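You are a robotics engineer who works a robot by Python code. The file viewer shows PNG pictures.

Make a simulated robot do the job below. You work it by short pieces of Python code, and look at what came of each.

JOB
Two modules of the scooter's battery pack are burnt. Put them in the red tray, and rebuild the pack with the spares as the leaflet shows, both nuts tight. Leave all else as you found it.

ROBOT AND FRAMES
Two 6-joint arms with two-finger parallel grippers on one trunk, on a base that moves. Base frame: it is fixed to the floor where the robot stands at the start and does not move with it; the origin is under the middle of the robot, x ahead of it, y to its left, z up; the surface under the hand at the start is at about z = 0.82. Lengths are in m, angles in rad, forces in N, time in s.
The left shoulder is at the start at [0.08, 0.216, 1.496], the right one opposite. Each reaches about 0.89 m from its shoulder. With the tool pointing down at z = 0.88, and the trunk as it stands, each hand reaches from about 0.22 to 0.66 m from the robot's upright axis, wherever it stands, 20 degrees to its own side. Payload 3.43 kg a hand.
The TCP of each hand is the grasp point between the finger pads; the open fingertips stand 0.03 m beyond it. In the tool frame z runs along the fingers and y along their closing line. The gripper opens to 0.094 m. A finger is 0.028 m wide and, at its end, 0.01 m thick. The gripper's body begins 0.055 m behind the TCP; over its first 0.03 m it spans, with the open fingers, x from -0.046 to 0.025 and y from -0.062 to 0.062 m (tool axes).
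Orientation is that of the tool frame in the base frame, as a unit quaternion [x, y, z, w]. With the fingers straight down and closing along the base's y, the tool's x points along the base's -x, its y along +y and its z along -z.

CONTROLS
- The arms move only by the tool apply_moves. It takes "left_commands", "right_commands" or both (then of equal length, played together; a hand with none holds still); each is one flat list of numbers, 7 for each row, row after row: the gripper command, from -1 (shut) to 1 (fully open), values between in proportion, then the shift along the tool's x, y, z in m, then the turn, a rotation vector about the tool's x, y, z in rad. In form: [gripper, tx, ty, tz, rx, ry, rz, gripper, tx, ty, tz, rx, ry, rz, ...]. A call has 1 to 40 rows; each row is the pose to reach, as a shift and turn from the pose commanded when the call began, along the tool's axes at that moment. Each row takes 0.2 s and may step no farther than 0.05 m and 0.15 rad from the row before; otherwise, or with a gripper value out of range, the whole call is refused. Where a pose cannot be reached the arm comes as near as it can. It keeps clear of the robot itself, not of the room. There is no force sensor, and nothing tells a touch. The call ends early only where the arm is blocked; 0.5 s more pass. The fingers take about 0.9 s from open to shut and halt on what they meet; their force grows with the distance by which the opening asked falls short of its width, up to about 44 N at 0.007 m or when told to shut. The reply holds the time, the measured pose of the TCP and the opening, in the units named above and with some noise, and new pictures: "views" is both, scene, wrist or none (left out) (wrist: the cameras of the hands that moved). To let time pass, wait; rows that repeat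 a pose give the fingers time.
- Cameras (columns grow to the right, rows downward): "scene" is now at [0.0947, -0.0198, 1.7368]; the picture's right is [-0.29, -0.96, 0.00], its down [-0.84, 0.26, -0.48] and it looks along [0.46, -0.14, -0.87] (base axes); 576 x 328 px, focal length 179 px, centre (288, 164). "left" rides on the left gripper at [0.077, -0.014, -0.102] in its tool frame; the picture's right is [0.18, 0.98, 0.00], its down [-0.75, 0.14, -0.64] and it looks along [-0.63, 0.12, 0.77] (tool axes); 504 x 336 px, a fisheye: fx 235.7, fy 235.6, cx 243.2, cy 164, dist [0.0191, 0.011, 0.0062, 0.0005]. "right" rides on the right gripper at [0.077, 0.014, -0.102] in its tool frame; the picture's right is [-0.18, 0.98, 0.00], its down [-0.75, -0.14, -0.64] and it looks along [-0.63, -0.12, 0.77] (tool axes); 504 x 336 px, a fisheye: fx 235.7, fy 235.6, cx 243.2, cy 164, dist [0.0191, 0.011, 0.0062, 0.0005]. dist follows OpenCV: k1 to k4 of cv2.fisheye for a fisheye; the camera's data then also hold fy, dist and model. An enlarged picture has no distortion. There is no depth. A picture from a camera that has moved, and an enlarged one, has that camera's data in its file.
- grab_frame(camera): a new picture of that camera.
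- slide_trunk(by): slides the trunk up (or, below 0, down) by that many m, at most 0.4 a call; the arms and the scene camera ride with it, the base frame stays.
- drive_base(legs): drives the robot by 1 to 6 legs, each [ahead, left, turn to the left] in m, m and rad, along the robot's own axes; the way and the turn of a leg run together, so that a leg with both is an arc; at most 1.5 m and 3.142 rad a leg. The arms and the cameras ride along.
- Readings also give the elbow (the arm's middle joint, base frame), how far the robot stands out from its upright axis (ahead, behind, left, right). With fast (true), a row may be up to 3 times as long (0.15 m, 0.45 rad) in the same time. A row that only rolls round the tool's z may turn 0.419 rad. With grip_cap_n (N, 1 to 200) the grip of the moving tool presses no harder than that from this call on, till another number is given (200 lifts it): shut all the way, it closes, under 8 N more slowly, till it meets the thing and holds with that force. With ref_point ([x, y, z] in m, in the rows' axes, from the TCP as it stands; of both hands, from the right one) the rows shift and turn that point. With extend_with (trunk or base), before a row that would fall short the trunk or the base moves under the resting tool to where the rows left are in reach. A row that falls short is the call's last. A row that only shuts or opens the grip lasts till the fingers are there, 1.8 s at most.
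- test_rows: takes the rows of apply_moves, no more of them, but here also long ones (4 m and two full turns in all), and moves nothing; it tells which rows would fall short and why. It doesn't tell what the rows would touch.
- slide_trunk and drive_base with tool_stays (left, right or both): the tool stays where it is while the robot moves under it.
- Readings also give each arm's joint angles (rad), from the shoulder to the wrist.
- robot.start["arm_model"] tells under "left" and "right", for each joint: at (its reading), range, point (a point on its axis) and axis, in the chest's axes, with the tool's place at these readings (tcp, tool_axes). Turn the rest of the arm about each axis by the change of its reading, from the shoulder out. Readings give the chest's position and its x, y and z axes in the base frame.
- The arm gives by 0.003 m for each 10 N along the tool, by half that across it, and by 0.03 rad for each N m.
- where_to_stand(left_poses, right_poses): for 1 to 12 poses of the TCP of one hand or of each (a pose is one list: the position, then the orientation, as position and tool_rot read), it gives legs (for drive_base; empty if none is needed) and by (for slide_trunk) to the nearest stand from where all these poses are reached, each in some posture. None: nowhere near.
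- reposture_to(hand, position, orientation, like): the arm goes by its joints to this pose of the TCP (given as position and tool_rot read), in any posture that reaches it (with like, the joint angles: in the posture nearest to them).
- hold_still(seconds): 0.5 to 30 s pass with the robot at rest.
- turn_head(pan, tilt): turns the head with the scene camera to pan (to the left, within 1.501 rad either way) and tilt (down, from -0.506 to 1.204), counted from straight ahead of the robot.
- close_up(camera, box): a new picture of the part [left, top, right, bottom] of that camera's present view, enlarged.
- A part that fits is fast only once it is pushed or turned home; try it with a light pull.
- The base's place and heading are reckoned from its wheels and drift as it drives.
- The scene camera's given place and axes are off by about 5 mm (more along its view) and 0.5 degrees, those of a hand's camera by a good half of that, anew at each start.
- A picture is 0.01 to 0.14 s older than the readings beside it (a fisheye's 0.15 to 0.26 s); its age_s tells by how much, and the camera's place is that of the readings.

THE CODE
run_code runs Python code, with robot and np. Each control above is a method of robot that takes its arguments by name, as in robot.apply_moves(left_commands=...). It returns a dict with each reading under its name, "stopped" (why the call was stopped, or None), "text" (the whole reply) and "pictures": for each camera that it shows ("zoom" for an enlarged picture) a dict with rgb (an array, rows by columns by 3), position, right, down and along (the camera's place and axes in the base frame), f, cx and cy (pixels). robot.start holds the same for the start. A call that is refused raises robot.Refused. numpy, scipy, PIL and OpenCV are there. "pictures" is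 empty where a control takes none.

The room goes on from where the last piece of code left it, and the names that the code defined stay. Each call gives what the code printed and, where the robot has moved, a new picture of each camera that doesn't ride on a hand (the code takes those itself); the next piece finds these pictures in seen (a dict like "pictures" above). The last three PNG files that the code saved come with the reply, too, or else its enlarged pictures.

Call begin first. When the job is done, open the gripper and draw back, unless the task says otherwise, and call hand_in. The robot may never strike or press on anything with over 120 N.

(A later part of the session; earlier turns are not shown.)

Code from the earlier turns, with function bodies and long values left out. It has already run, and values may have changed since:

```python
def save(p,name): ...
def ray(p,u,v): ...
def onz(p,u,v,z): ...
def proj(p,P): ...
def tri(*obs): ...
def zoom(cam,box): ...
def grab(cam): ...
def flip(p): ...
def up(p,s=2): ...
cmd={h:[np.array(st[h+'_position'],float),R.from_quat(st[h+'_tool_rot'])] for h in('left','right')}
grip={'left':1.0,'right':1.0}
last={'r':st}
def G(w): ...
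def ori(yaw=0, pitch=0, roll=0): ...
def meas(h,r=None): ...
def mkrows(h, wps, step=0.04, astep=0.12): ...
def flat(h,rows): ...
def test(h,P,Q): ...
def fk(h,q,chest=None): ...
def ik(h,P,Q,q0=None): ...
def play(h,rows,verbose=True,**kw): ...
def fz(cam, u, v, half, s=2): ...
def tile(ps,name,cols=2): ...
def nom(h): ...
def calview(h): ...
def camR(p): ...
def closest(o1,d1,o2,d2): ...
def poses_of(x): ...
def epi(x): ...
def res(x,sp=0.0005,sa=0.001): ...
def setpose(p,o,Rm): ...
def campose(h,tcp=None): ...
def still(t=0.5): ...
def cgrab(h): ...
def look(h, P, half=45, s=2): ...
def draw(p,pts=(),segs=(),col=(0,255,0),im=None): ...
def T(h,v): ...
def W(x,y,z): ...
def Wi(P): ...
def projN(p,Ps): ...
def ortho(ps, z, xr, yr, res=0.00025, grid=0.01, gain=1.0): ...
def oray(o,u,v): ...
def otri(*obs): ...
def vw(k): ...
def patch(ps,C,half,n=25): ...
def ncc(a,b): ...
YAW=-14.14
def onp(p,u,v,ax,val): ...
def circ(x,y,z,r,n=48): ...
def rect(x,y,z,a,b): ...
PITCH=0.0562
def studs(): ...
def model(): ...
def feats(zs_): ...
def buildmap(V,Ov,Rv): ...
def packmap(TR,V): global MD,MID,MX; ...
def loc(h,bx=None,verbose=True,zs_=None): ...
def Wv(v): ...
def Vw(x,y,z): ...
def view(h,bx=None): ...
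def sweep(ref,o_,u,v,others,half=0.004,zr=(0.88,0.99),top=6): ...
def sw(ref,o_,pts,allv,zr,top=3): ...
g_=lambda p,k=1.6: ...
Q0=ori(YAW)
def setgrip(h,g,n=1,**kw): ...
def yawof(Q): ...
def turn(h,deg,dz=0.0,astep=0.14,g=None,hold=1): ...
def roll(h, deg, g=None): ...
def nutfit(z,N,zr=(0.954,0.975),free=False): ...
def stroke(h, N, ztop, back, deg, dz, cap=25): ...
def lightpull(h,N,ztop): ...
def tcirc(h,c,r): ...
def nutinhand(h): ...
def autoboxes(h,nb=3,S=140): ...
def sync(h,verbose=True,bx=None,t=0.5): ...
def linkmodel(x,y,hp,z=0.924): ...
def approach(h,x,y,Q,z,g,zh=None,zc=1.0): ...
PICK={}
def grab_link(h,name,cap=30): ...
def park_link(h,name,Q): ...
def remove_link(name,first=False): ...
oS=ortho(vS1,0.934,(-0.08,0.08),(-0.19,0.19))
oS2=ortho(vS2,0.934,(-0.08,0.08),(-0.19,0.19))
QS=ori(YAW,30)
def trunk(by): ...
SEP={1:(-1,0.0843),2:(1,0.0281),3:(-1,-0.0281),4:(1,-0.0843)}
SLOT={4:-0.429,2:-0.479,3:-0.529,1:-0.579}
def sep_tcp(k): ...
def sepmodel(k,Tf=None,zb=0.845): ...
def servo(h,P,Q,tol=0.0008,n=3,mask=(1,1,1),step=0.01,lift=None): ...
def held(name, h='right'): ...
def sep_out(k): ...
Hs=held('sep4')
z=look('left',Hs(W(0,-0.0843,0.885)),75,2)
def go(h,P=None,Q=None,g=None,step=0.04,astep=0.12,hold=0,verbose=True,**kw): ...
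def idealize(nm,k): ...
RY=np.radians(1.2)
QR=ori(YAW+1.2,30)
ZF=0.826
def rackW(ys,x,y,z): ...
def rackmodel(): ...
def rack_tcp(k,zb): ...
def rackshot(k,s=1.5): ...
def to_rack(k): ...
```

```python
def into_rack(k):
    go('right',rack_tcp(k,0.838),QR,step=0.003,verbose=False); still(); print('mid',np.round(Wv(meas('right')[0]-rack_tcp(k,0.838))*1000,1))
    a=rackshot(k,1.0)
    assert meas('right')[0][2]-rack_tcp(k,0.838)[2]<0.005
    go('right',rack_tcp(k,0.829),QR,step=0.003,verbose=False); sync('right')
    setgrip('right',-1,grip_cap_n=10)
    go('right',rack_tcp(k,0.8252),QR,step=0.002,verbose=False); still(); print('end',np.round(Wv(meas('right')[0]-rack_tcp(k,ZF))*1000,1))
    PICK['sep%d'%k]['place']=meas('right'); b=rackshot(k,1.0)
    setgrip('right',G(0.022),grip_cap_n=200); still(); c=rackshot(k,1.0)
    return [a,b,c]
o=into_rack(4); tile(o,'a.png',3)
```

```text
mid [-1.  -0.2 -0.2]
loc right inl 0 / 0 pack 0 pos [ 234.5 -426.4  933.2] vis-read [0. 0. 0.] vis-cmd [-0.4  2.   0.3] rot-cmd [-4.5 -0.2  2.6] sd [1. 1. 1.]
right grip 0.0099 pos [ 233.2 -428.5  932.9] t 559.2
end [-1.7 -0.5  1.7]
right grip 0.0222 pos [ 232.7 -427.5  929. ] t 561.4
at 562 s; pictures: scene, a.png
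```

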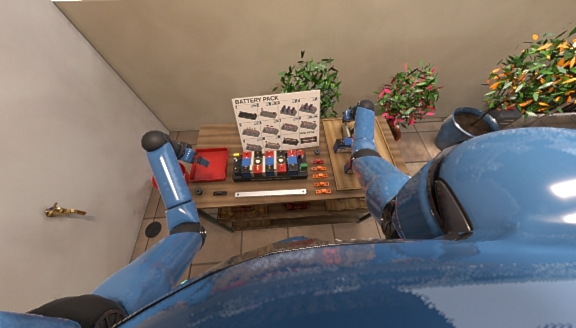

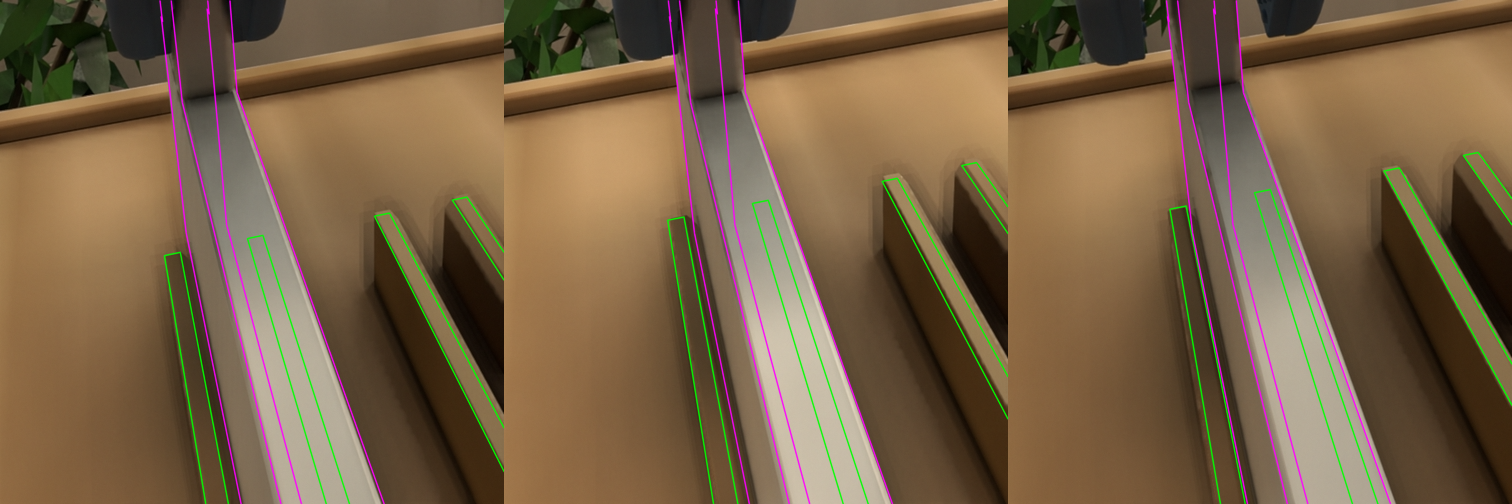

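```python
def leave_rack():
    go('right',cmd['right'][0]+[0,0,0.035],step=0.015,verbose=False)
    P=Wi(cmd['right'][0]); go('right',W(P[0]-0.03,P[1],1.02),QS,verbose=False)
    go('right',W(0.05,-0.38,1.03),QS,verbose=False)
def fetch_sep(k):
    P=sep_tcp(k)
    go('right',W(P[0],P[1],1.02),QS,g=G(0.02),verbose=False)
    servo('right',W(*(P+[0,0,0.028])),QS,0.0012,3,(1,1,0))
    e=servo('right',W(*P),QS,0.0014,2); assert np.abs(e).max()<0.0025
    z=draw(look('right',W(SEP[k][0]*0.0435,P[1],0.92),55,1.0),segs=sepmodel(k))
    a=sep_out(k); idealize('sep%d'%k,k)
    go('right',W(*(P+[0,0,0.075])),QS,step=0.008,verbose=False)
    return [z,up(a,2/3)]
leave_rack(); o=fetch_sep(2); to_rack(2); tile(o+[rackshot(2,1.0)],'a.png',3)
```

```text
loc right inl 569 / 618 pack 8 pos [ 32.6  28.4 976.5] vis-read [ 0.9 -0.2 -0.1] vis-cmd [0.1 0.3 0. ] rot-cmd [-1.8 -0.1 -3.2] sd [0.1 0.1 0.1]
loc right inl 232 / 264 pack 5 pos [ 32.3  29.7 948.9] vis-read [0.1 0.1 0.1] vis-cmd [-0.2  1.6  0.4] rot-cmd [-1.6 -0.6 -3.2] sd [0.2 0.1 0.1]
loc right inl 340 / 374 pack 6 pos [ 33.5  27.6 948.6] vis-read [-0.9 -0.8  0.1] vis-cmd [ 1.  -0.5  0.1] rot-cmd [-1.4 -0.   6. ] sd [0.2 0.1 0.1]
right grip 0.0097 pos [ 32.2  26.1 949. ] t 575.3
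loc right inl 243 / 271 pack 4 pos [ 32.8  27.2 949.1] vis-read [0.7 1.1 0.1] vis-cmd [-0.7 -0.4  0.5] rot-cmd [ 5.6  0.4 -0.1] sd [0.2 0.1 0.1]
loc right inl 642 / 698 pack 10 pos [ 31.   28.1 979.2] vis-read [ 0.2  0.2 -0.2] vis-cmd [-1.5 -0.   0.7] rot-cmd [ 4.1 -0.1 -2.4] sd [0.1 0.1 0.1]
right at [ 0.572  -0.0531  1.0765] err mm [-4.1 -3.5  0.4] ang [ 0.3 -0.1 -0.2] w 0.0097 t 580.9
right at [ 0.4665 -0.4686  1.0741] err mm [-5.  -3.9 -2. ] ang [ 0.3 -0.1 -0.2] w 0.0097 t 584.5
right at [ 0.6449 -0.5921  1.0521] err mm [-3.7 -1.9 -2. ] ang [ 0.5  0.1 -0.3] w 0.0097 t 586.7
right at [ 0.6444 -0.5907  0.9757] err mm [-4.2 -0.5 -3.4] ang [ 0.6  0.1 -0.2] w 0.0097 t 588.0
loc right inl 0 / 0 pack 0 pos [ 230.9 -479.9  975.7] vis-read [0. 0. 0.] vis-cmd [-3.9 -1.6 -3.4] rot-cmd [ 7.4  3.4 -4.4] sd [1. 1. 1.]
loc right inl 0 / 0 pack 0 pos [ 233.5 -479.6  958.9] vis-read [0. 0. 0.] vis-cmd [-1.3 -1.2 -0.2] rot-cmd [ 2.3 -3.1  2.4] sd [1. 1. 1.]
at 590 s; pictures: scene, a.png
```

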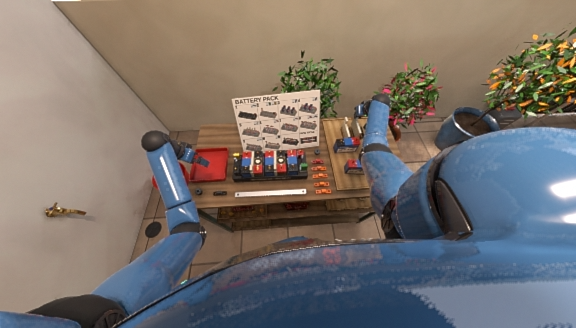

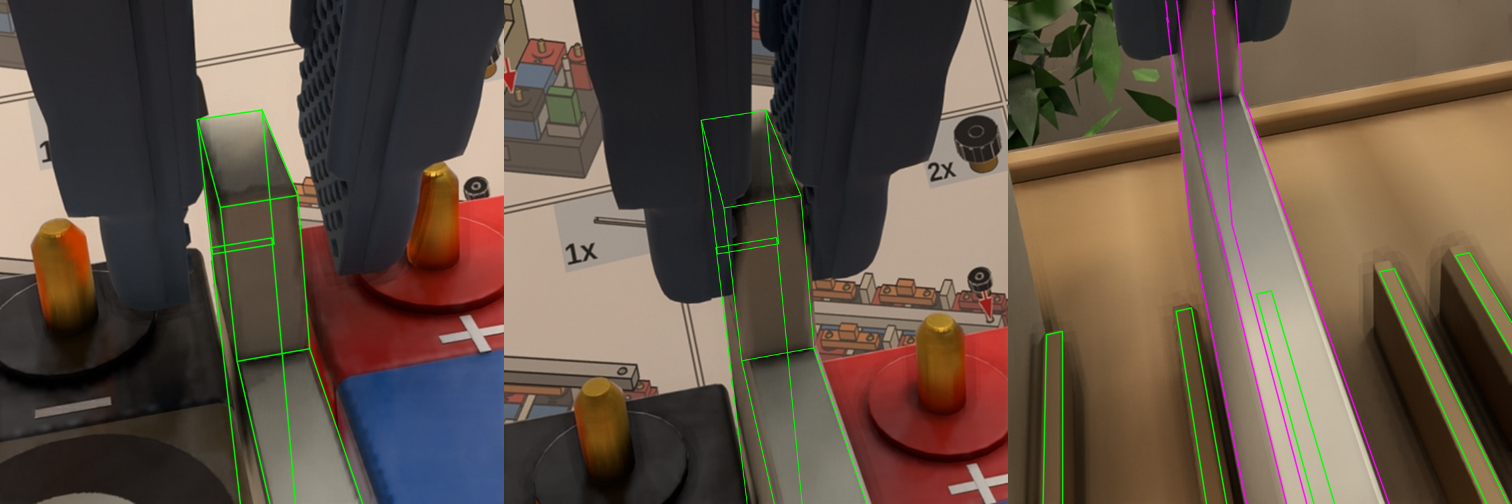

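```python
o=into_rack(2)
leave_rack(); o+=fetch_sep(3); to_rack(3); tile(o+[rackshot(3,1.0)],'a.png',3)
```

```text
mid [0.6 0.4 0.3]
loc right inl 0 / 0 pack 0 pos [ 235.3 -478.1  933.4] vis-read [0. 0. 0.] vis-cmd [0.5 0.3 0.3] rot-cmd [ 2.3 -3.1  2.4] sd [1. 1. 1.]
right grip 0.0103 pos [ 234.9 -478.1  933.3] t 594.3
end [-0.1  0.2  1.7]
right grip 0.0224 pos [ 233.3 -478.7  928.3] t 596.5
right at [ 0.6157 -0.5823  1.0212] err mm [-3.8  0.5  1.2] ang [-0.1  0.1 -0.2] w 0.0224 t 598.7
loc right inl 223 / 244 pack 9 pos [-52.6 -28.1 975. ] vis-read [-0.8  0.3 -1.2] vis-cmd [ 1.9 -0.  -1.5] rot-cmd [ 1.3  2.7 -4. ] sd [0.2 0.2 0.3]
loc right inl 213 / 243 pack 6 pos [-54.9 -27.8 975.5] vis-read [0.3 0.2 1. ] vis-cmd [-0.4  0.3 -1. ] rot-cmd [-7.4  2.7  4.9] sd [0.2 0.2 0.3]
loc right inl 110 / 118 pack 2 pos [-54.9 -27.5 949.4] vis-read [ 0.4 -0.1 -1.9] vis-cmd [-0.4  0.6  0.9] rot-cmd [ 0.7 -6.2 -3.6] sd [0.3 0.3 0.3]
right grip 0.0097 pos [-55.1 -28.  950.9] t 608.9
loc right inl 129 / 136 pack 4 pos [-54.6 -27.8 949. ] vis-read [ 0.5  0.1 -1.9] vis-cmd [ 0.3 -0.2 -0.4] rot-cmd [-0.9 -0.3 -0.7] sd [0.3 0.3 0.3]
loc right inl 236 / 269 pack 11 pos [-53.2 -27.7 978.7] vis-read [ 0.4 -1.  -0. ] vis-cmd [1.3 0.4 0.2] rot-cmd [ 0.9  3.7 -4. ] sd [0.2 0.2 0.2]
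right at [ 0.4796 -0.0872  1.0744] err mm [ 1.6 -4.4 -1.6] ang [ 0.1  0.2 -0.2] w 0.0097 t 614.4
right at [ 0.3875 -0.438   1.0762] err mm [0.3 5.5 0.2] ang [0.2 0.3 0. ] w 0.0097 t 617.5
loc right inl 21 / 41 pack 0 pos [ 147.5 -529.2  978.5] vis-read [-0.7  0.1 -0.5] vis-cmd [ 0.   1.  -0.5] rot-cmd [ 4.3  1.3 -0.6] sd [0.6 0.7 0.6]
loc right inl 0 / 0 pack 0 pos [ 146.3 -529.7  958.5] vis-read [0. 0. 0.] vis-cmd [-1.2  0.5 -0.5] rot-cmd [-1.8  2.2 -0.7] sd [1. 1. 1.]
at 623 s; pictures: scene, a.png
```

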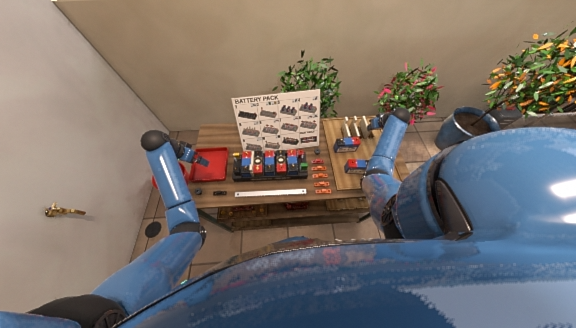

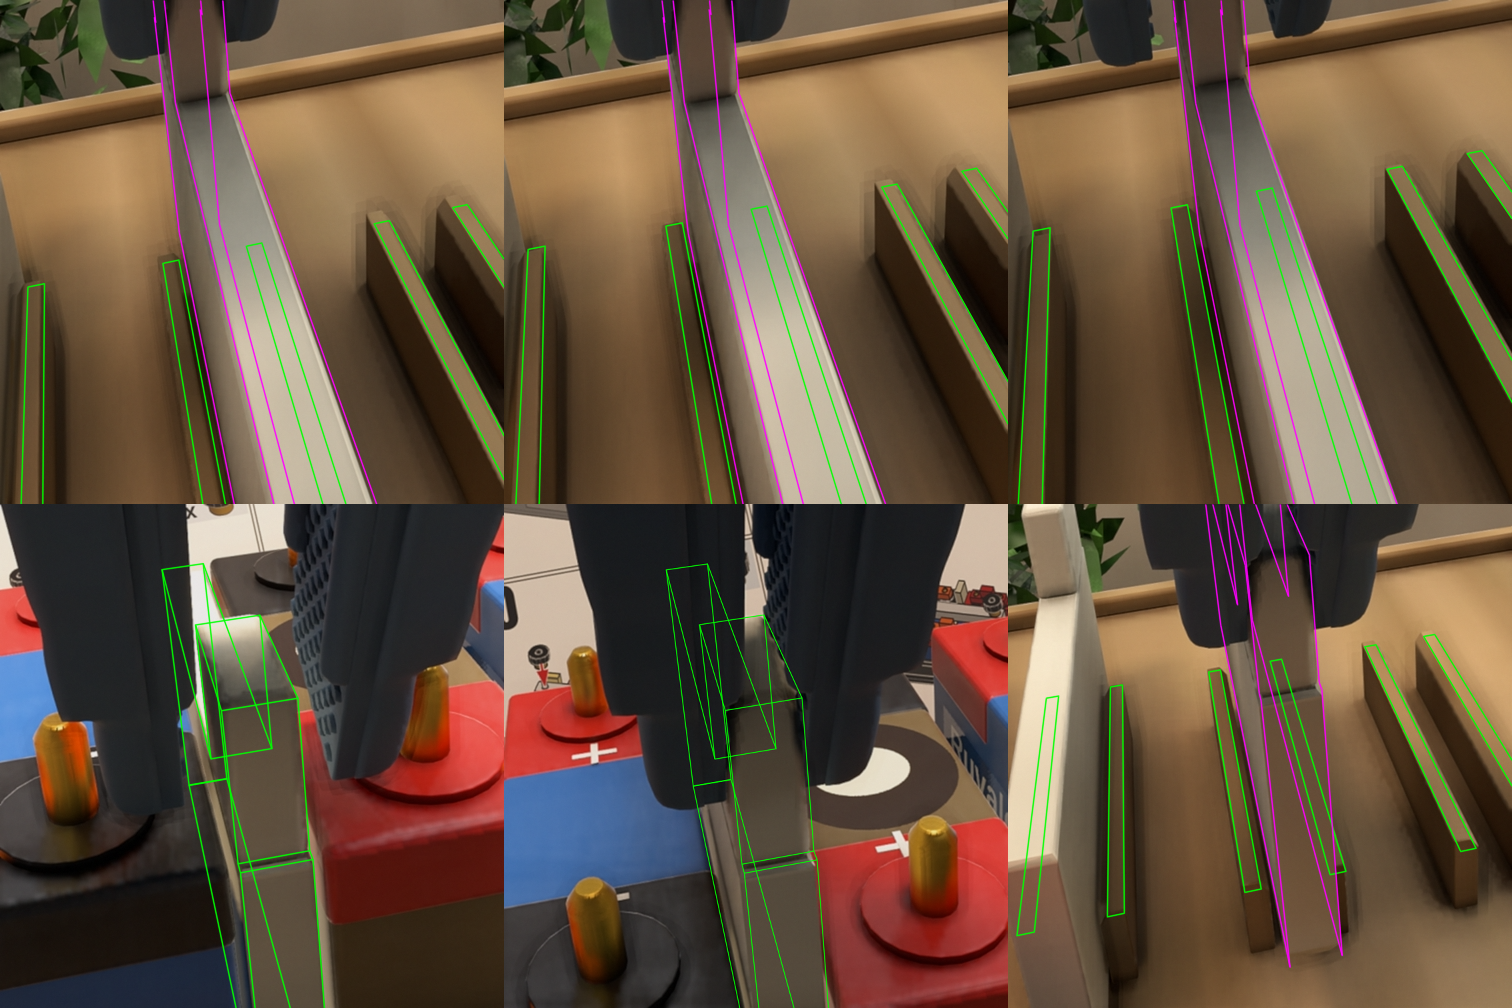

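```python
ZF=0.8275
def into_rack(k):
    go('right',rack_tcp(k,0.838),QR,step=0.003,verbose=False); still(); print('mid',np.round(Wv(meas('right')[0]-rack_tcp(k,0.838))*1000,1))
    a=rackshot(k,1.0)
    assert meas('right')[0][2]-rack_tcp(k,0.838)[2]<0.005
    go('right',rack_tcp(k,0.831),QR,step=0.003,verbose=False); sync('right')
    setgrip('right',-1,grip_cap_n=10)
    go('right',rack_tcp(k,0.8265),QR,step=0.002,verbose=False); still(); print('end',np.round(Wv(meas('right')[0]-rack_tcp(k,ZF))*1000,1))
    PICK['sep%d'%k]['place']=meas('right'); b=rackshot(k,1.0)
    setgrip('right',G(0.022),grip_cap_n=200); still(); c=rackshot(k,1.0)
    return [a,b,c]
o=into_rack(3)
leave_rack(); o+=fetch_sep(1); to_rack(1); tile(o+[rackshot(1,1.0)],'a.png',3)
```

```text
mid [ 2.  -1.6  0.5]
loc right inl 0 / 0 pack 0 pos [ 149.2 -530.8  934.2] vis-read [0. 0. 0.] vis-cmd [ 1.7 -0.6 -0.8] rot-cmd [-0.9  2.3  3.6] sd [1. 1. 1.]
right grip 0.0102 pos [ 149.4 -531.4  933.9] t 627.3
end [ 1.1 -2.2 -0.2]
right grip 0.0224 pos [ 147.9 -532.6  929.9] t 629.4
right at [0.508  0.023  1.0199] err mm [ 2.5 -3.2 -0.1] ang [ 0.2  0.2 -0.2] w 0.0201 t 636.9
right at [0.5074 0.0228 0.975 ] err mm [ 1.9 -3.4 -1.5] ang [ 0.3  0.2 -0.1] w 0.0201 t 638.4
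loc right inl 240 / 262 pack 7 pos [-52.4  83.3 975.8] vis-read [-0.5  2.   0.7] vis-cmd [ 2.1 -1.  -0.7] rot-cmd [ 2.5  4.  -0.1] sd [0.3 0.2 0.3]
loc right inl 230 / 249 pack 4 pos [-55.7  85.  976.6] vis-read [ 0.6  0.9 -0.1] vis-cmd [-1.2  0.7  0.1] rot-cmd [ 0.9 -4.6 -0.8] sd [0.4 0.2 0.3]
loc right inl 141 / 143 pack 5 pos [-55.3  85.5 948.5] vis-read [ 0.4  2.1 -0. ] vis-cmd [-0.8  1.2 -0. ] rot-cmd [ 1.2 -4.5 -0.7] sd [0.4 0.3 0.3]
right grip 0.0098 pos [-55.3  83.6 948.5] t 642.5
loc right inl 148 / 151 pack 7 pos [-55.1  85.5 948.4] vis-read [ 0.1  2.  -0.1] vis-cmd [ 0.2 -0.  -0.1] rot-cmd [-5.1  6.2  0.6] sd [0.4 0.3 0.3]
loc right inl 251 / 286 pack 8 pos [-51.9  83.1 978.1] vis-read [0.  0.6 0.6] vis-cmd [ 2.6 -1.2 -0.4] rot-cmd [-1.4  1.5  2.5] sd [0.3 0.2 0.3]
right at [ 0.3889 -0.4468  1.0789] err mm [ 1.7 -3.3  3.5] ang [-0.2  0.2 -0.1] w 0.0098 t 651.9
loc right inl 0 / 0 pack 0 pos [ 148.9 -580.8  979.1] vis-read [0. 0. 0.] vis-cmd [ 1.9 -0.6  0.7] rot-cmd [-4.5  3.7  0.6] sd [1. 1. 1.]
loc right inl 0 / 0 pack 0 pos [ 147.2 -580.2  960.3] vis-read [0. 0. 0.] vis-cmd [ 0.2 -0.   1.9] rot-cmd [-4.5  3.7  0.6] sd [1. 1. 1.]
at 658 s; pictures: scene, a.png
```

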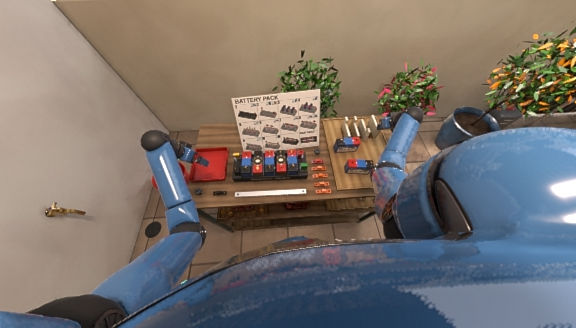

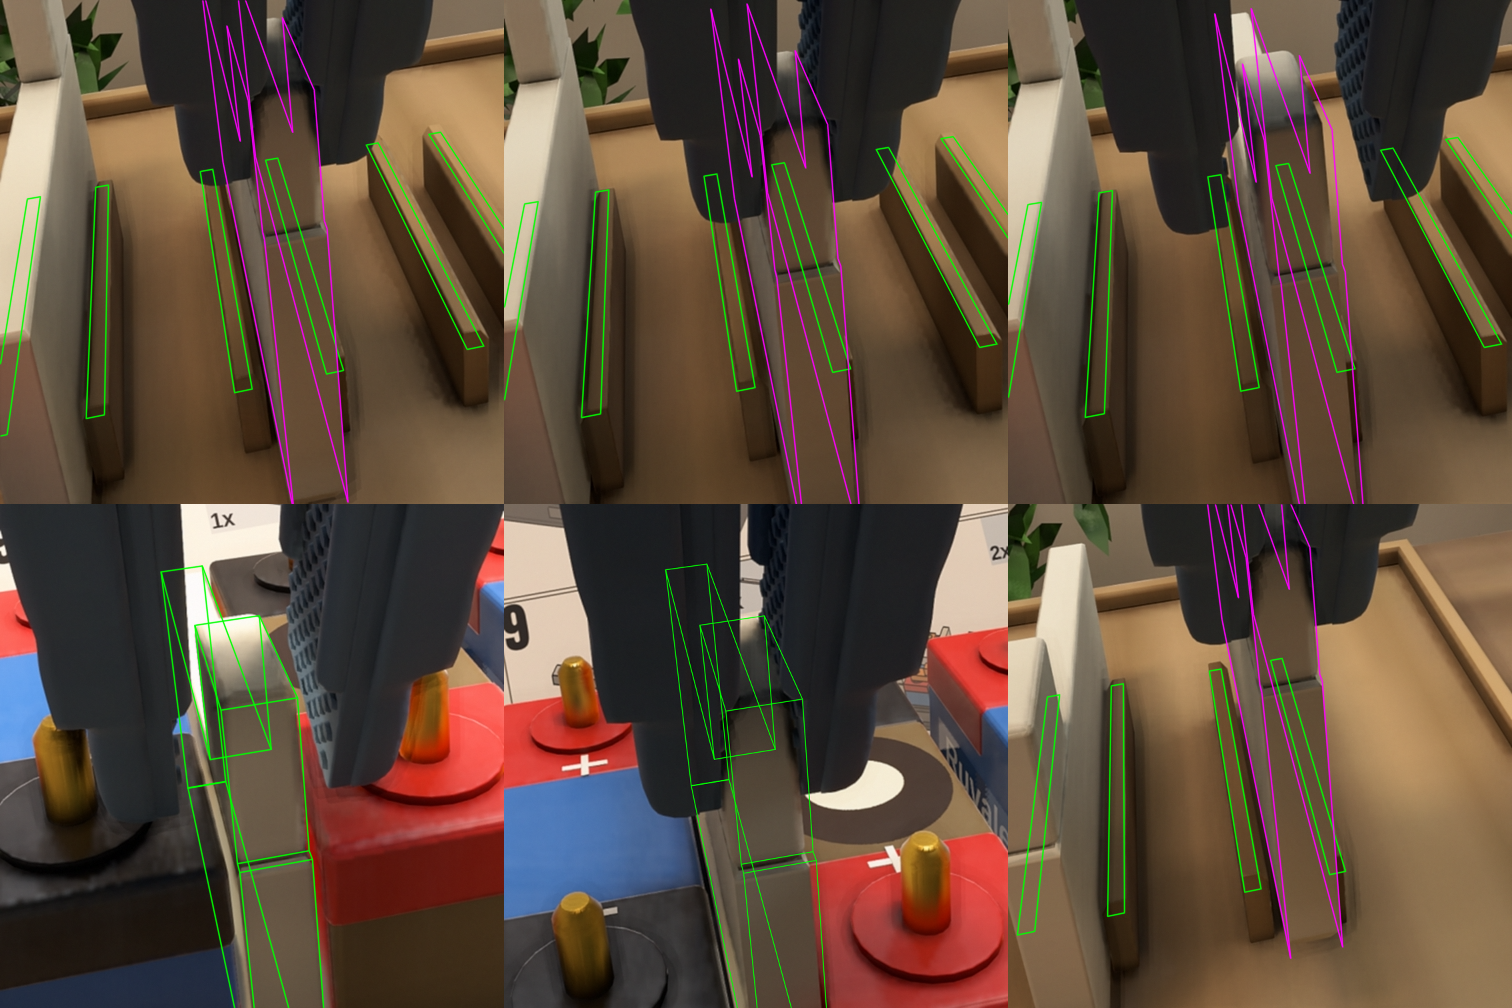

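```python
o=into_rack(1); leave_rack()
go('right',W(-0.02,-0.36,1.0),ori(YAW,15),g=1)
trunk(0.06)
s_=zoom('scene',[190,110,400,215]); save(up(s_,2.5),'a.png'); tile(o,'b.png',3)
for y in(0.0562,-0.0562):
    for z_ in(0.918,1.055): print(y,z_,ik('left',W(0,y,z_),Q0))
for y in(0.278,0.358):
    for z_ in(0.912,1.055): print(y,z_,ik('left',W(0.032,y,z_),Q0))
```

```text
mid [-0.4 -1.5  0.4]
loc right inl 0 / 0 pack 0 pos [ 146.5 -581.6  935.4] vis-read [0. 0. 0.] vis-cmd [-0.4 -1.4  1. ] rot-cmd [1.5 2.6 2.2] sd [1. 1. 1.]
right grip 0.0104 pos [ 145.7 -582.6  935.7] t 663.0
end [-0.7  0.2  1.3]
right grip 0.0225 pos [ 145.1 -581.2  929.9] t 665.6
right at [ 0.4289 -0.4157  1.0009] err mm [-1.5 -2.6  0.9] ang [-0.  -0.3  0. ] w 0.0937 t 670.9
trunk moved 0.06010000000000004 None
left [-0.5 -2.2  0.8]
right [-1.3 -1.5  0.6]
0.0562 0.918 (array([-0.453 ,  0.5176,  0.    ,  0.9605,  0.0001, -1.4783,  0.2062]), 6.786636669834814e-10, 0.5287947980250576)
0.0562 1.055 (array([-0.453 ,  0.5206,  0.    ,  1.3875,  0.0001, -1.9083,  0.2062]), 1.9256210712833686e-13, 0.09886332919785912)
-0.0562 0.918 (array([-0.6514,  0.6762,  0.    ,  0.6813,  0.0001, -1.3577,  0.4046]), 3.073805094542815e-10, 0.6463493514733135)
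-0.0562 1.055 (array([-0.6514,  0.6246,  0.    ,  1.2082,  0.0001, -1.833 ,  0.4046]), 1.5852354366721727e-09, 0.17413419179140255)
0.278 0.912 (array([-0.0398,  0.6818,  0.    ,  0.651 ,  0.0001, -1.3331, -0.207 ]), 1.3064420941872293e-09, 0.616126441469256)
0.278 1.055 (array([-0.0398,  0.6207,  0.    ,  1.2151,  0.    , -1.836 , -0.207 ]), 4.0736216998939e-10, 0.17116577941831124)
0.358 0.912 (array([ 0.0959,  0.901 ,  0.    ,  0.2178,  0.0001, -1.1157, -0.3427]), 0.002019934478193036, 0.18292426042311505)
0.358 1.055 (array([ 0.0959,  0.6946,  0.    ,  1.0828,  0.    , -1.7775, -0.3427]), 4.865260320195817e-10, 0.22959093143252884)
at 673 s; pictures: scene, a.png, b.png
```

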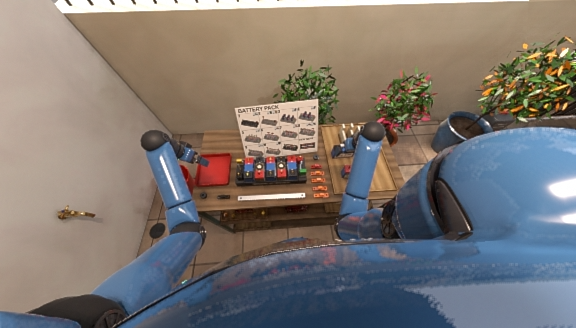

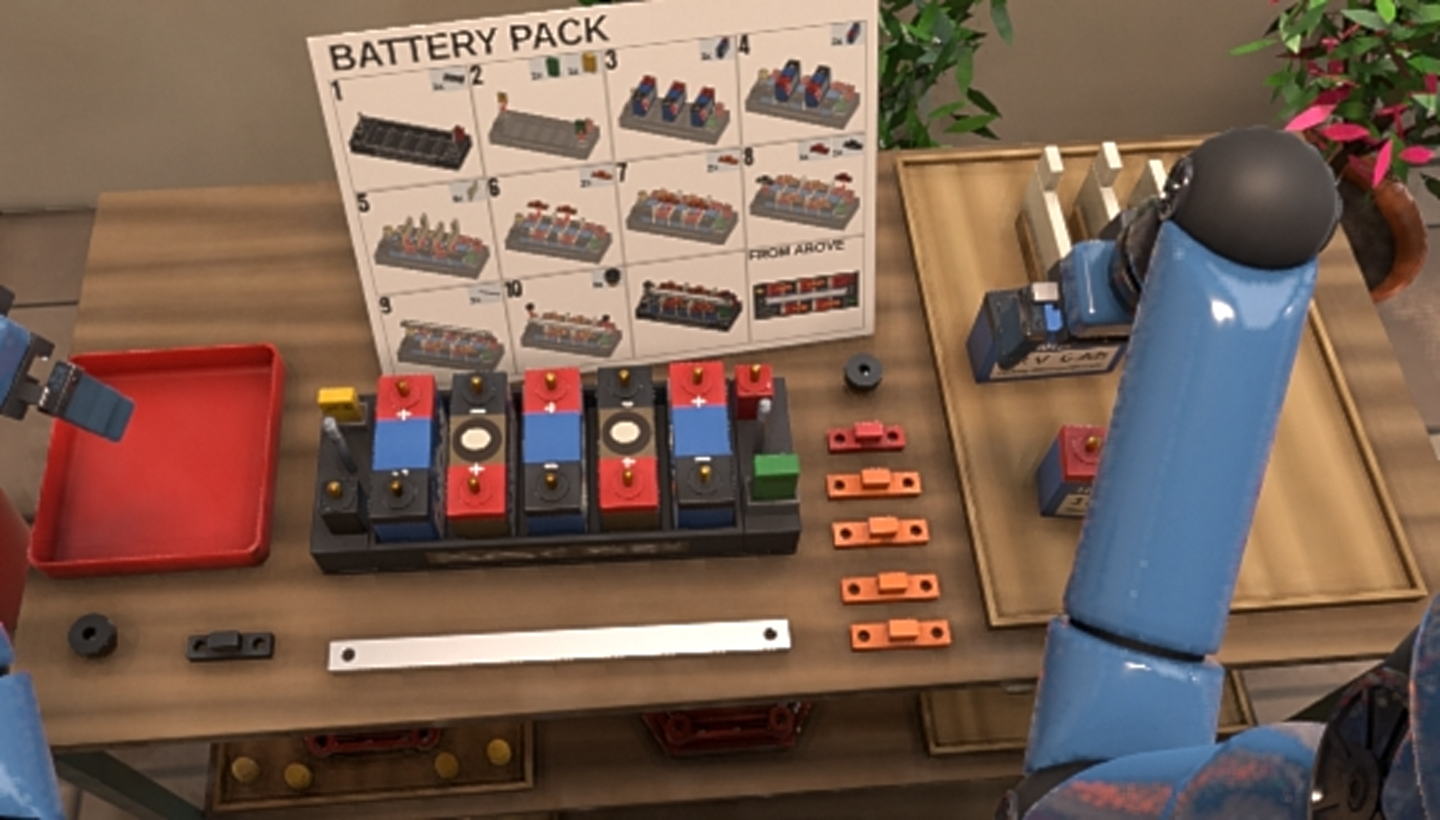

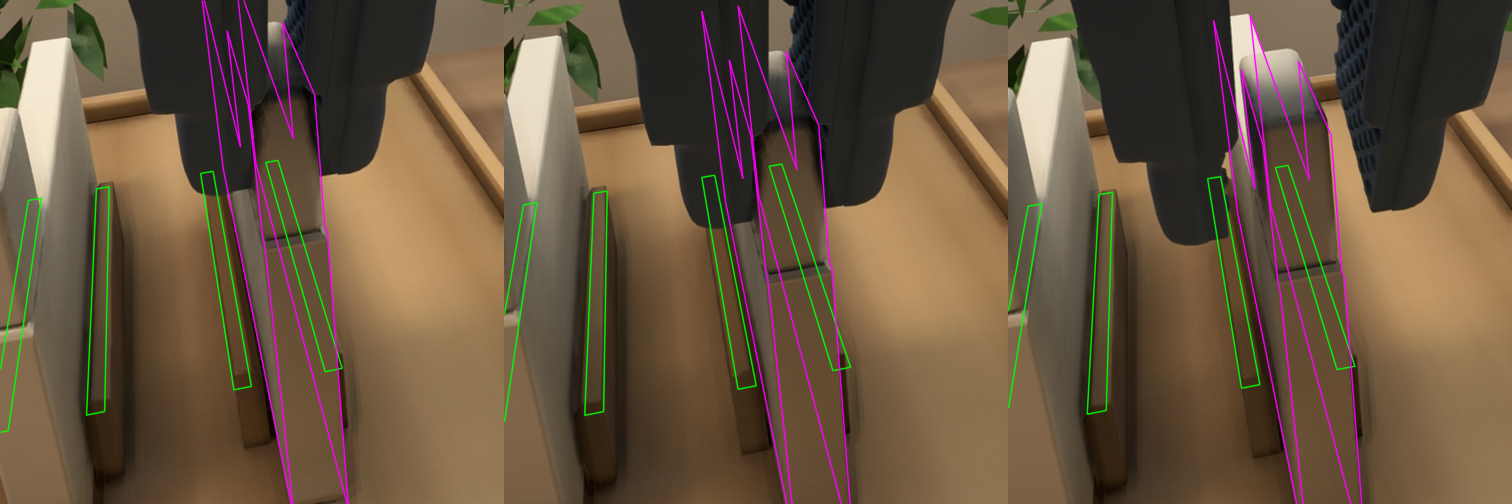

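```python
trunk(-0.02)
def modmodel(y,Tf=None,x=0.0,zt=0.9104):
    o=[rect(x,y,zt,0.06,0.021),rect(x,y,zt-0.080,0.06,0.021)]; o+=[[a,b] for a,b in zip(o[0],o[1])]
    o+=[circ(x+s*0.042,y,zt+0.0166,0.002,16) for s in(-1,1)]
    return [[Tf(p) for p in sg] for sg in o] if Tf else o
ym=PITCH
go('left',W(-0.01,0.10,1.02),Q0,g=G(0.046),grip_cap_n=200)
go('left',W(0,ym,0.975),Q0); sync('left')
servo('left',W(0,ym,0.947),Q0,0.0006,4,(0,1,0))
print(last['r']['left_grip_width'])
z=look('left',W(0,ym,0.905),75,2); save(draw(z,segs=modmodel(ym)[:1]+modmodel(0)[:1]+modmodel(2*ym)[:1]),'a.png')
```

```text
trunk moved -0.01890000000000014 None
left [-0.  -1.5 -0.5]
right [-2.6 -1.5 -0.9]
left at [0.551  0.0282 1.0198] err mm [-1.5 -2.3 -0.2] ang [ 0.3 -0.   0.2] w 0.0457 t 676.0
left at [ 0.5512 -0.0163  0.9751] err mm [-0.3 -1.9  0.1] ang [ 0.2 -0.   0.1] w 0.0457 t 677.0
loc left inl 495 / 573 pack 25 pos [  0.2  54.9 974.2] vis-read [-0.4  1.  -0.8] vis-cmd [ 0.2 -1.3 -0.8] rot-cmd [2.8 0.1 1.5] sd [0.2 0.1 0.2]
loc left inl 274 / 339 pack 13 pos [ -0.1  56.2 946.2] vis-read [ 0.1  0.8 -0.8] vis-cmd [-0.1  0.  -0.8] rot-cmd [ 3.3 -0.2  1.4] sd [0.2 0.2 0.3]
0.0457
at 679 s; pictures: scene, a.png
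```

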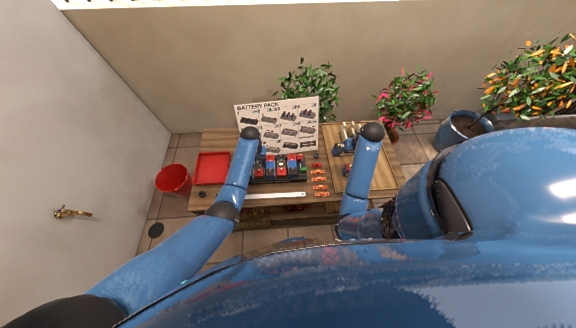

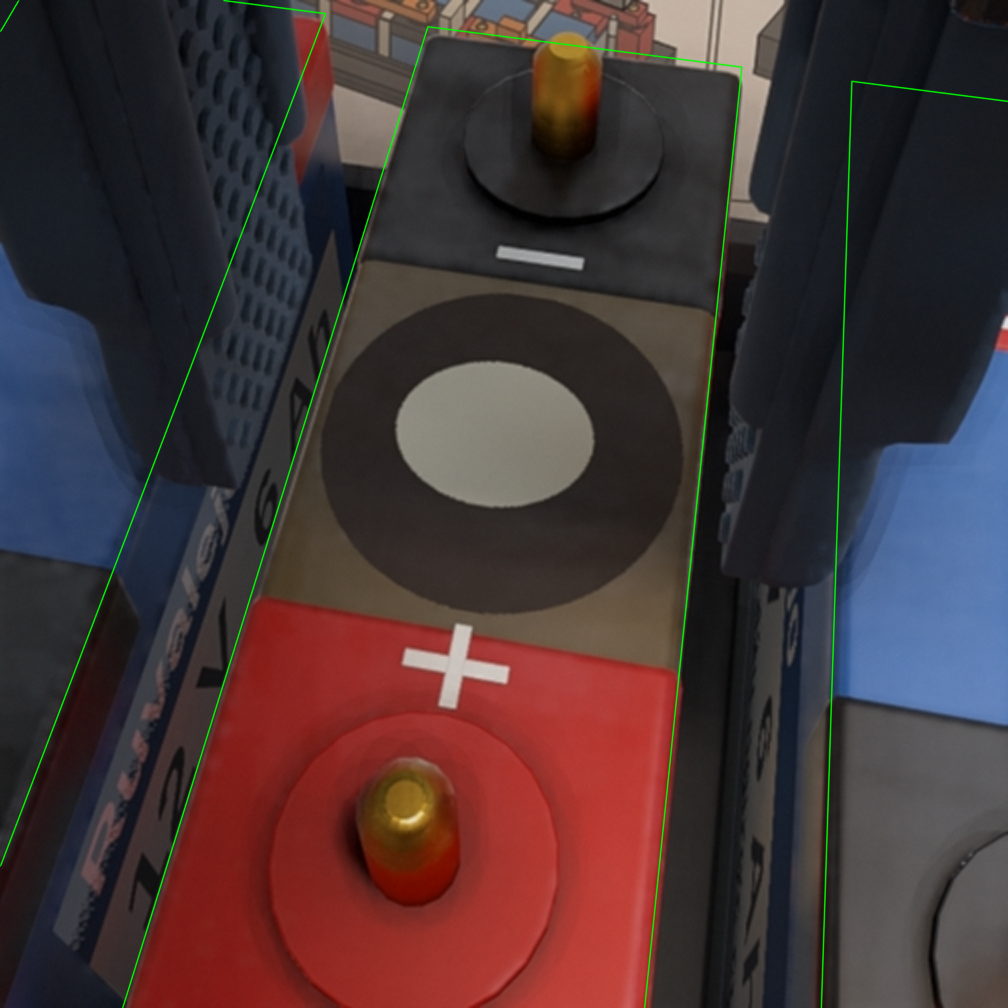

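```python
def mod_grab(h,ym,nm):
    go(h,W(0,ym,0.934),Q0,step=0.003,verbose=False); still(); tcp,_=loc(h,autoboxes(h)); assert tcp[0][2]<0.937
    go(h,W(0,ym,0.9195),Q0,step=0.003,verbose=False); still(); tcp,_=loc(h,autoboxes(h)); assert tcp[0][2]<0.9225
    setgrip(h,-1,grip_cap_n=200); still(); tcp,_=loc(h,autoboxes(h)); PICK[nm]=dict(tcp=tcp)
    a=draw(look(h,W(0,ym,0.905),75,1.5),segs=modmodel(ym)[:1])
    go(h,W(0,ym,0.945),Q0,step=0.003,verbose=False); still(); loc(h,autoboxes(h)); Hs=held(nm,h)
    b=draw(look(h,Hs(W(0,ym,0.905)),75,1.5),segs=modmodel(ym,Hs)[:1]); return [a,b]
tile(mod_grab('left',ym,'m2'),'a.png')
```

```text
loc left inl 158 / 197 pack 15 pos [  0.5  54.5 933.6] vis-read [-0.1  0.6 -0.3] vis-cmd [ 0.5 -1.7 -0.4] rot-cmd [-6.7  0.6  1. ] sd [0.2 0.1 0.2]
loc left inl 207 / 268 pack 9 pos [  1.6  55.7 920.3] vis-read [-0.5 -0.  -0.3] vis-cmd [ 1.6 -0.5  0.8] rot-cmd [-6.4  1.   1. ] sd [0.2 0.1 0.2]
left grip 0.0416 pos [  2.   55.8 920.2] t 684.9
loc left inl 214 / 284 pack 18 pos [  1.6  55.9 919.9] vis-read [-0.6  0.1 -0.3] vis-cmd [ 1.6 -0.3  0.4] rot-cmd [-6.6  0.7  1. ] sd [0.2 0.1 0.3]
loc left inl 200 / 239 pack 23 pos [  1.   55.8 943.1] vis-read [-0.5 -0.  -0.4] vis-cmd [ 1.  -0.4 -1.9] rot-cmd [-5.1 -1.3  1.3] sd [0.2 0.2 0.3]
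at 688 s; pictures: scene, a.png
```

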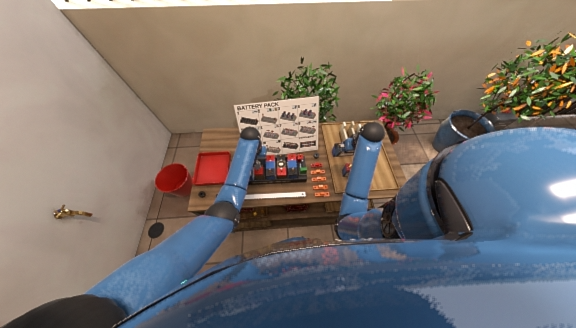

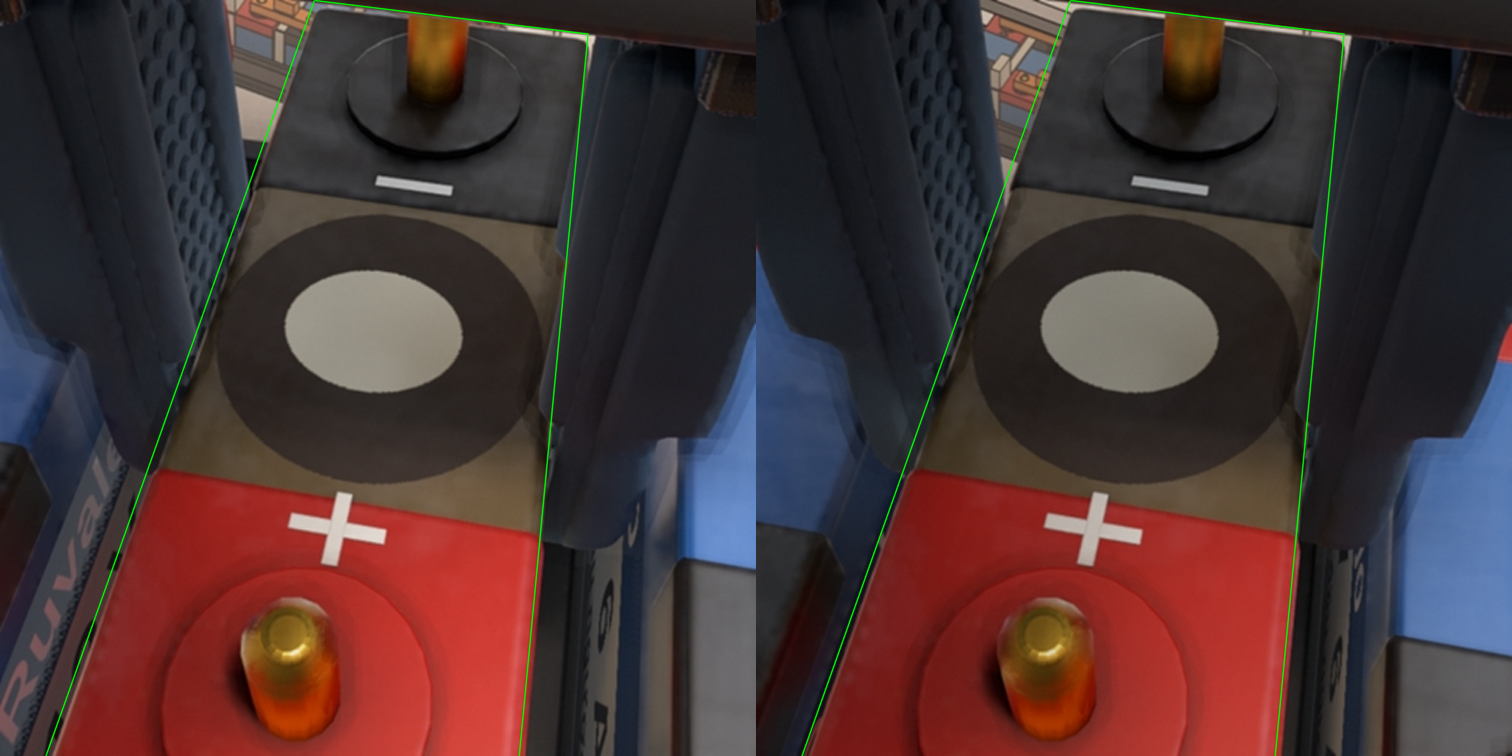

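```python
print('postL',otri((oS,66,293),(oS2,113,303)),'postR',otri((oS,1432,291),(oS2,1483,298)))
go('left',W(0,ym,1.01),Q0,step=0.008,verbose=False)
go('left',W(0,ym,1.06),Q0,step=0.015); sync('left')
go('left',W(0.02,0.352,1.06),Q0,step=0.02)
go('left',W(0.02,0.352,0.95),ori(YAW+1),step=0.015); sync('left')
Hs=held('m2','left'); p=up(flip(cgrab('left'))); save(draw(p,segs=modmodel(ym,Hs)+[rect(0.033,0.318,0.85,0.096,0.088)]),'a.png')
s_=zoom('scene',[185,130,275,205]); save(up(s_),'b.png')
```

```text
postL (array([  0.3, 158.3, 947.1]), [0.1, 0.1]) postR (array([   0.6, -158.4,  948.3]), [0.4, 0.4])
left at [ 0.5508 -0.0158  1.0601] err mm [-0.7 -1.4  0.1] ang [-0.4  0.3  0. ] w 0.0416 t 691.9
loc left inl 539 / 623 pack 34 pos [   1.8   55.2 1059. ] vis-read [0.7 0.5 0.9] vis-cmd [ 1.8 -1.  -1. ] rot-cmd [-7.1  2.   0.9] sd [0.2 0.2 0.3]
left at [0.645  0.2682 1.0629] err mm [1.9 0.7 2.9] ang [-0.   0.   0.1] w 0.0416 t 696.1
left at [0.6425 0.2694 0.9527] err mm [-0.6  1.9  2.7] ang [ 0.1  0.1 -0.3] w 0.0416 t 698.1
loc left inl 66 / 76 pack 0 pos [ 19.5 353.8 952.3] vis-read [-0.1  0.9  0.1] vis-cmd [-0.5  1.8  2.3] rot-cmd [ 1.3  4.4 -5.2] sd [0.4 0.5 0.4]
at 699 s; pictures: scene, a.png, b.png
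```

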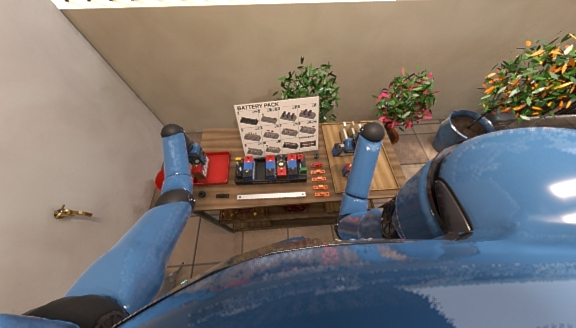

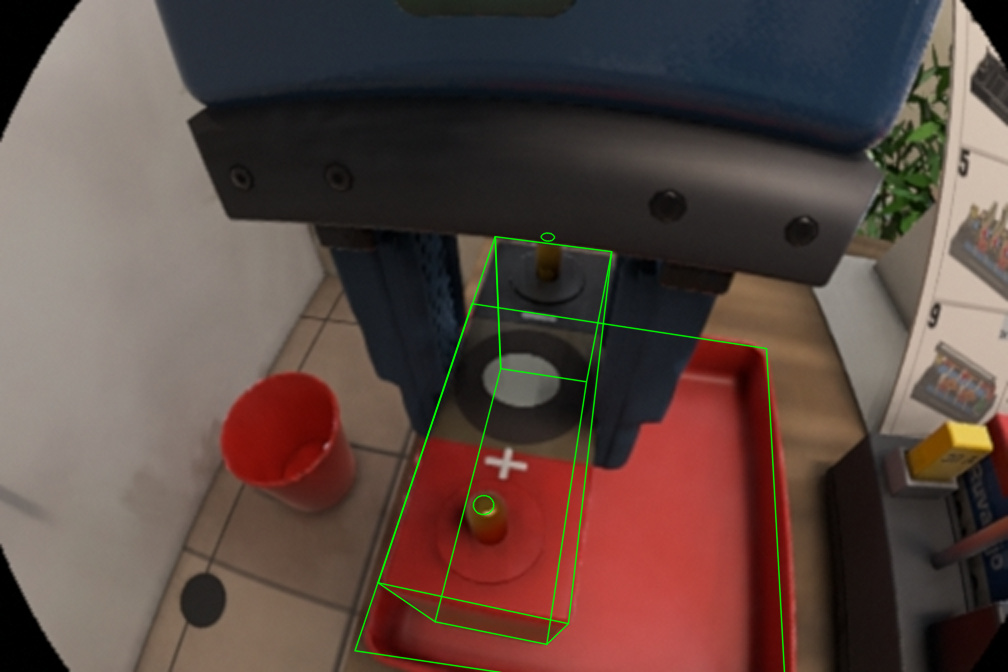

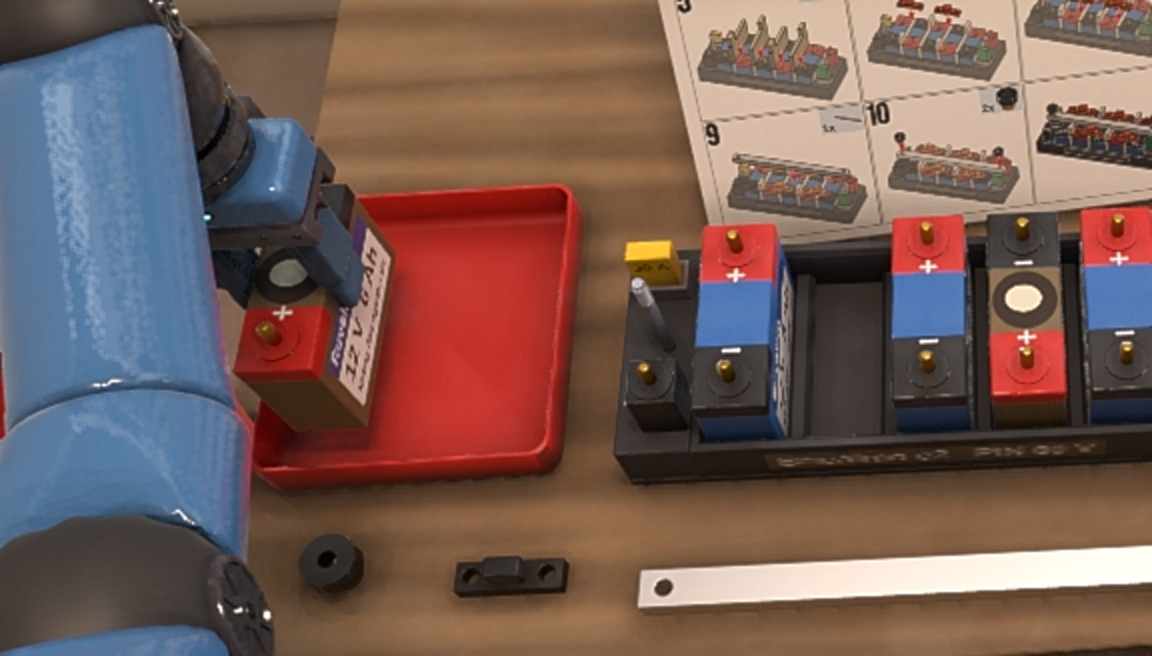

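```python
def mod_to_tray(x,y):
    Qy=ori(YAW+1)
    go('left',W(x,y,0.925),Qy,step=0.008,verbose=False); sync('left')
    for zz in(0.916,0.912,0.909,0.9065):
        go('left',W(x,y,zz),Qy,step=0.002,verbose=False); still(); d=meas('left')[0][2]-zz; print(zz,round(d*1000,1))
        if d>0.0028: break
    setgrip('left',G(0.047)); 
    setgrip('left',G(0.054))
    go('left',W(x,y,0.96),Qy,step=0.01,verbose=False)
    go('left',W(x-0.01,y,1.02),Qy,verbose=False)
mod_to_tray(0.022,0.351)
ym=-PITCH
go('left',W(0,0.1,1.03),Q0,g=G(0.046))
go('left',W(0,ym,1.0),Q0)
go('left',W(0,ym,0.975),Q0); sync('left')
servo('left',W(0,ym,0.947),Q0,0.0006,4,(0,1,0))
z=look('left',W(0,ym,0.905),75,1.5); save(draw(z,segs=modmodel(ym)[:1]+modmodel(0)[:1]+modmodel(2*ym)[:1]),'a.png')
s_=zoom('scene',[185,130,275,205]); save(up(s_,1.5),'b.png')
```

```text
loc left inl 41 / 51 pack 0 pos [ 21.5 351.1 924.5] vis-read [ 1.5  1.4 -0.4] vis-cmd [-0.5  0.1 -0.5] rot-cmd [-1.2 -4.3  2.1] sd [0.5 0.8 0.5]
0.916 0.0
0.912 2.1
left at [0.6448 0.2658 0.9133] err mm [-0.  -0.3  4.3] ang [0.  0.  0.2] w 0.0416 t 704.0
0.909 4.3
left grip 0.0467 pos [ 21.2 350.9 910.4] t 705.4
left grip 0.0539 pos [ 21.6 350.8 910.6] t 706.1
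left at [0.5627 0.0244 1.0299] err mm [ 0.5 -3.7 -0.1] ang [ 0.2 -0.   0.2] w 0.0459 t 711.0
left at [ 0.5213 -0.1231  0.9966] err mm [-2.7  0.3 -3.4] ang [ 0.4 -0.2  0.2] w 0.0459 t 712.3
left at [ 0.5236 -0.1244  0.9714] err mm [-0.4 -1.  -3.6] ang [ 0.3 -0.   0.1] w 0.0459 t 712.9
loc left inl 203 / 239 pack 13 pos [ -1.1 -55.7 971.8] vis-read [-0.9 -0.9  0.3] vis-cmd [-1.1  0.5 -3.2] rot-cmd [4.7 0.2 2.8] sd [0.1 0.1 0.2]
loc left inl 99 / 124 pack 9 pos [  1.4 -56.9 948.6] vis-read [-0.1 -0.8  0.2] vis-cmd [ 1.4 -0.7  1.6] rot-cmd [-3.6  1.5 -5.2] sd [0.1 0.1 0.2]
loc left inl 119 / 150 pack 14 pos [  0.4 -56.1 947.3] vis-read [ 0.2  0.  -0.4] vis-cmd [0.4 0.1 0.3] rot-cmd [5.3 1.7 3.5] sd [0.1 0.1 0.2]
at 716 s; pictures: scene, a.png, b.png
```

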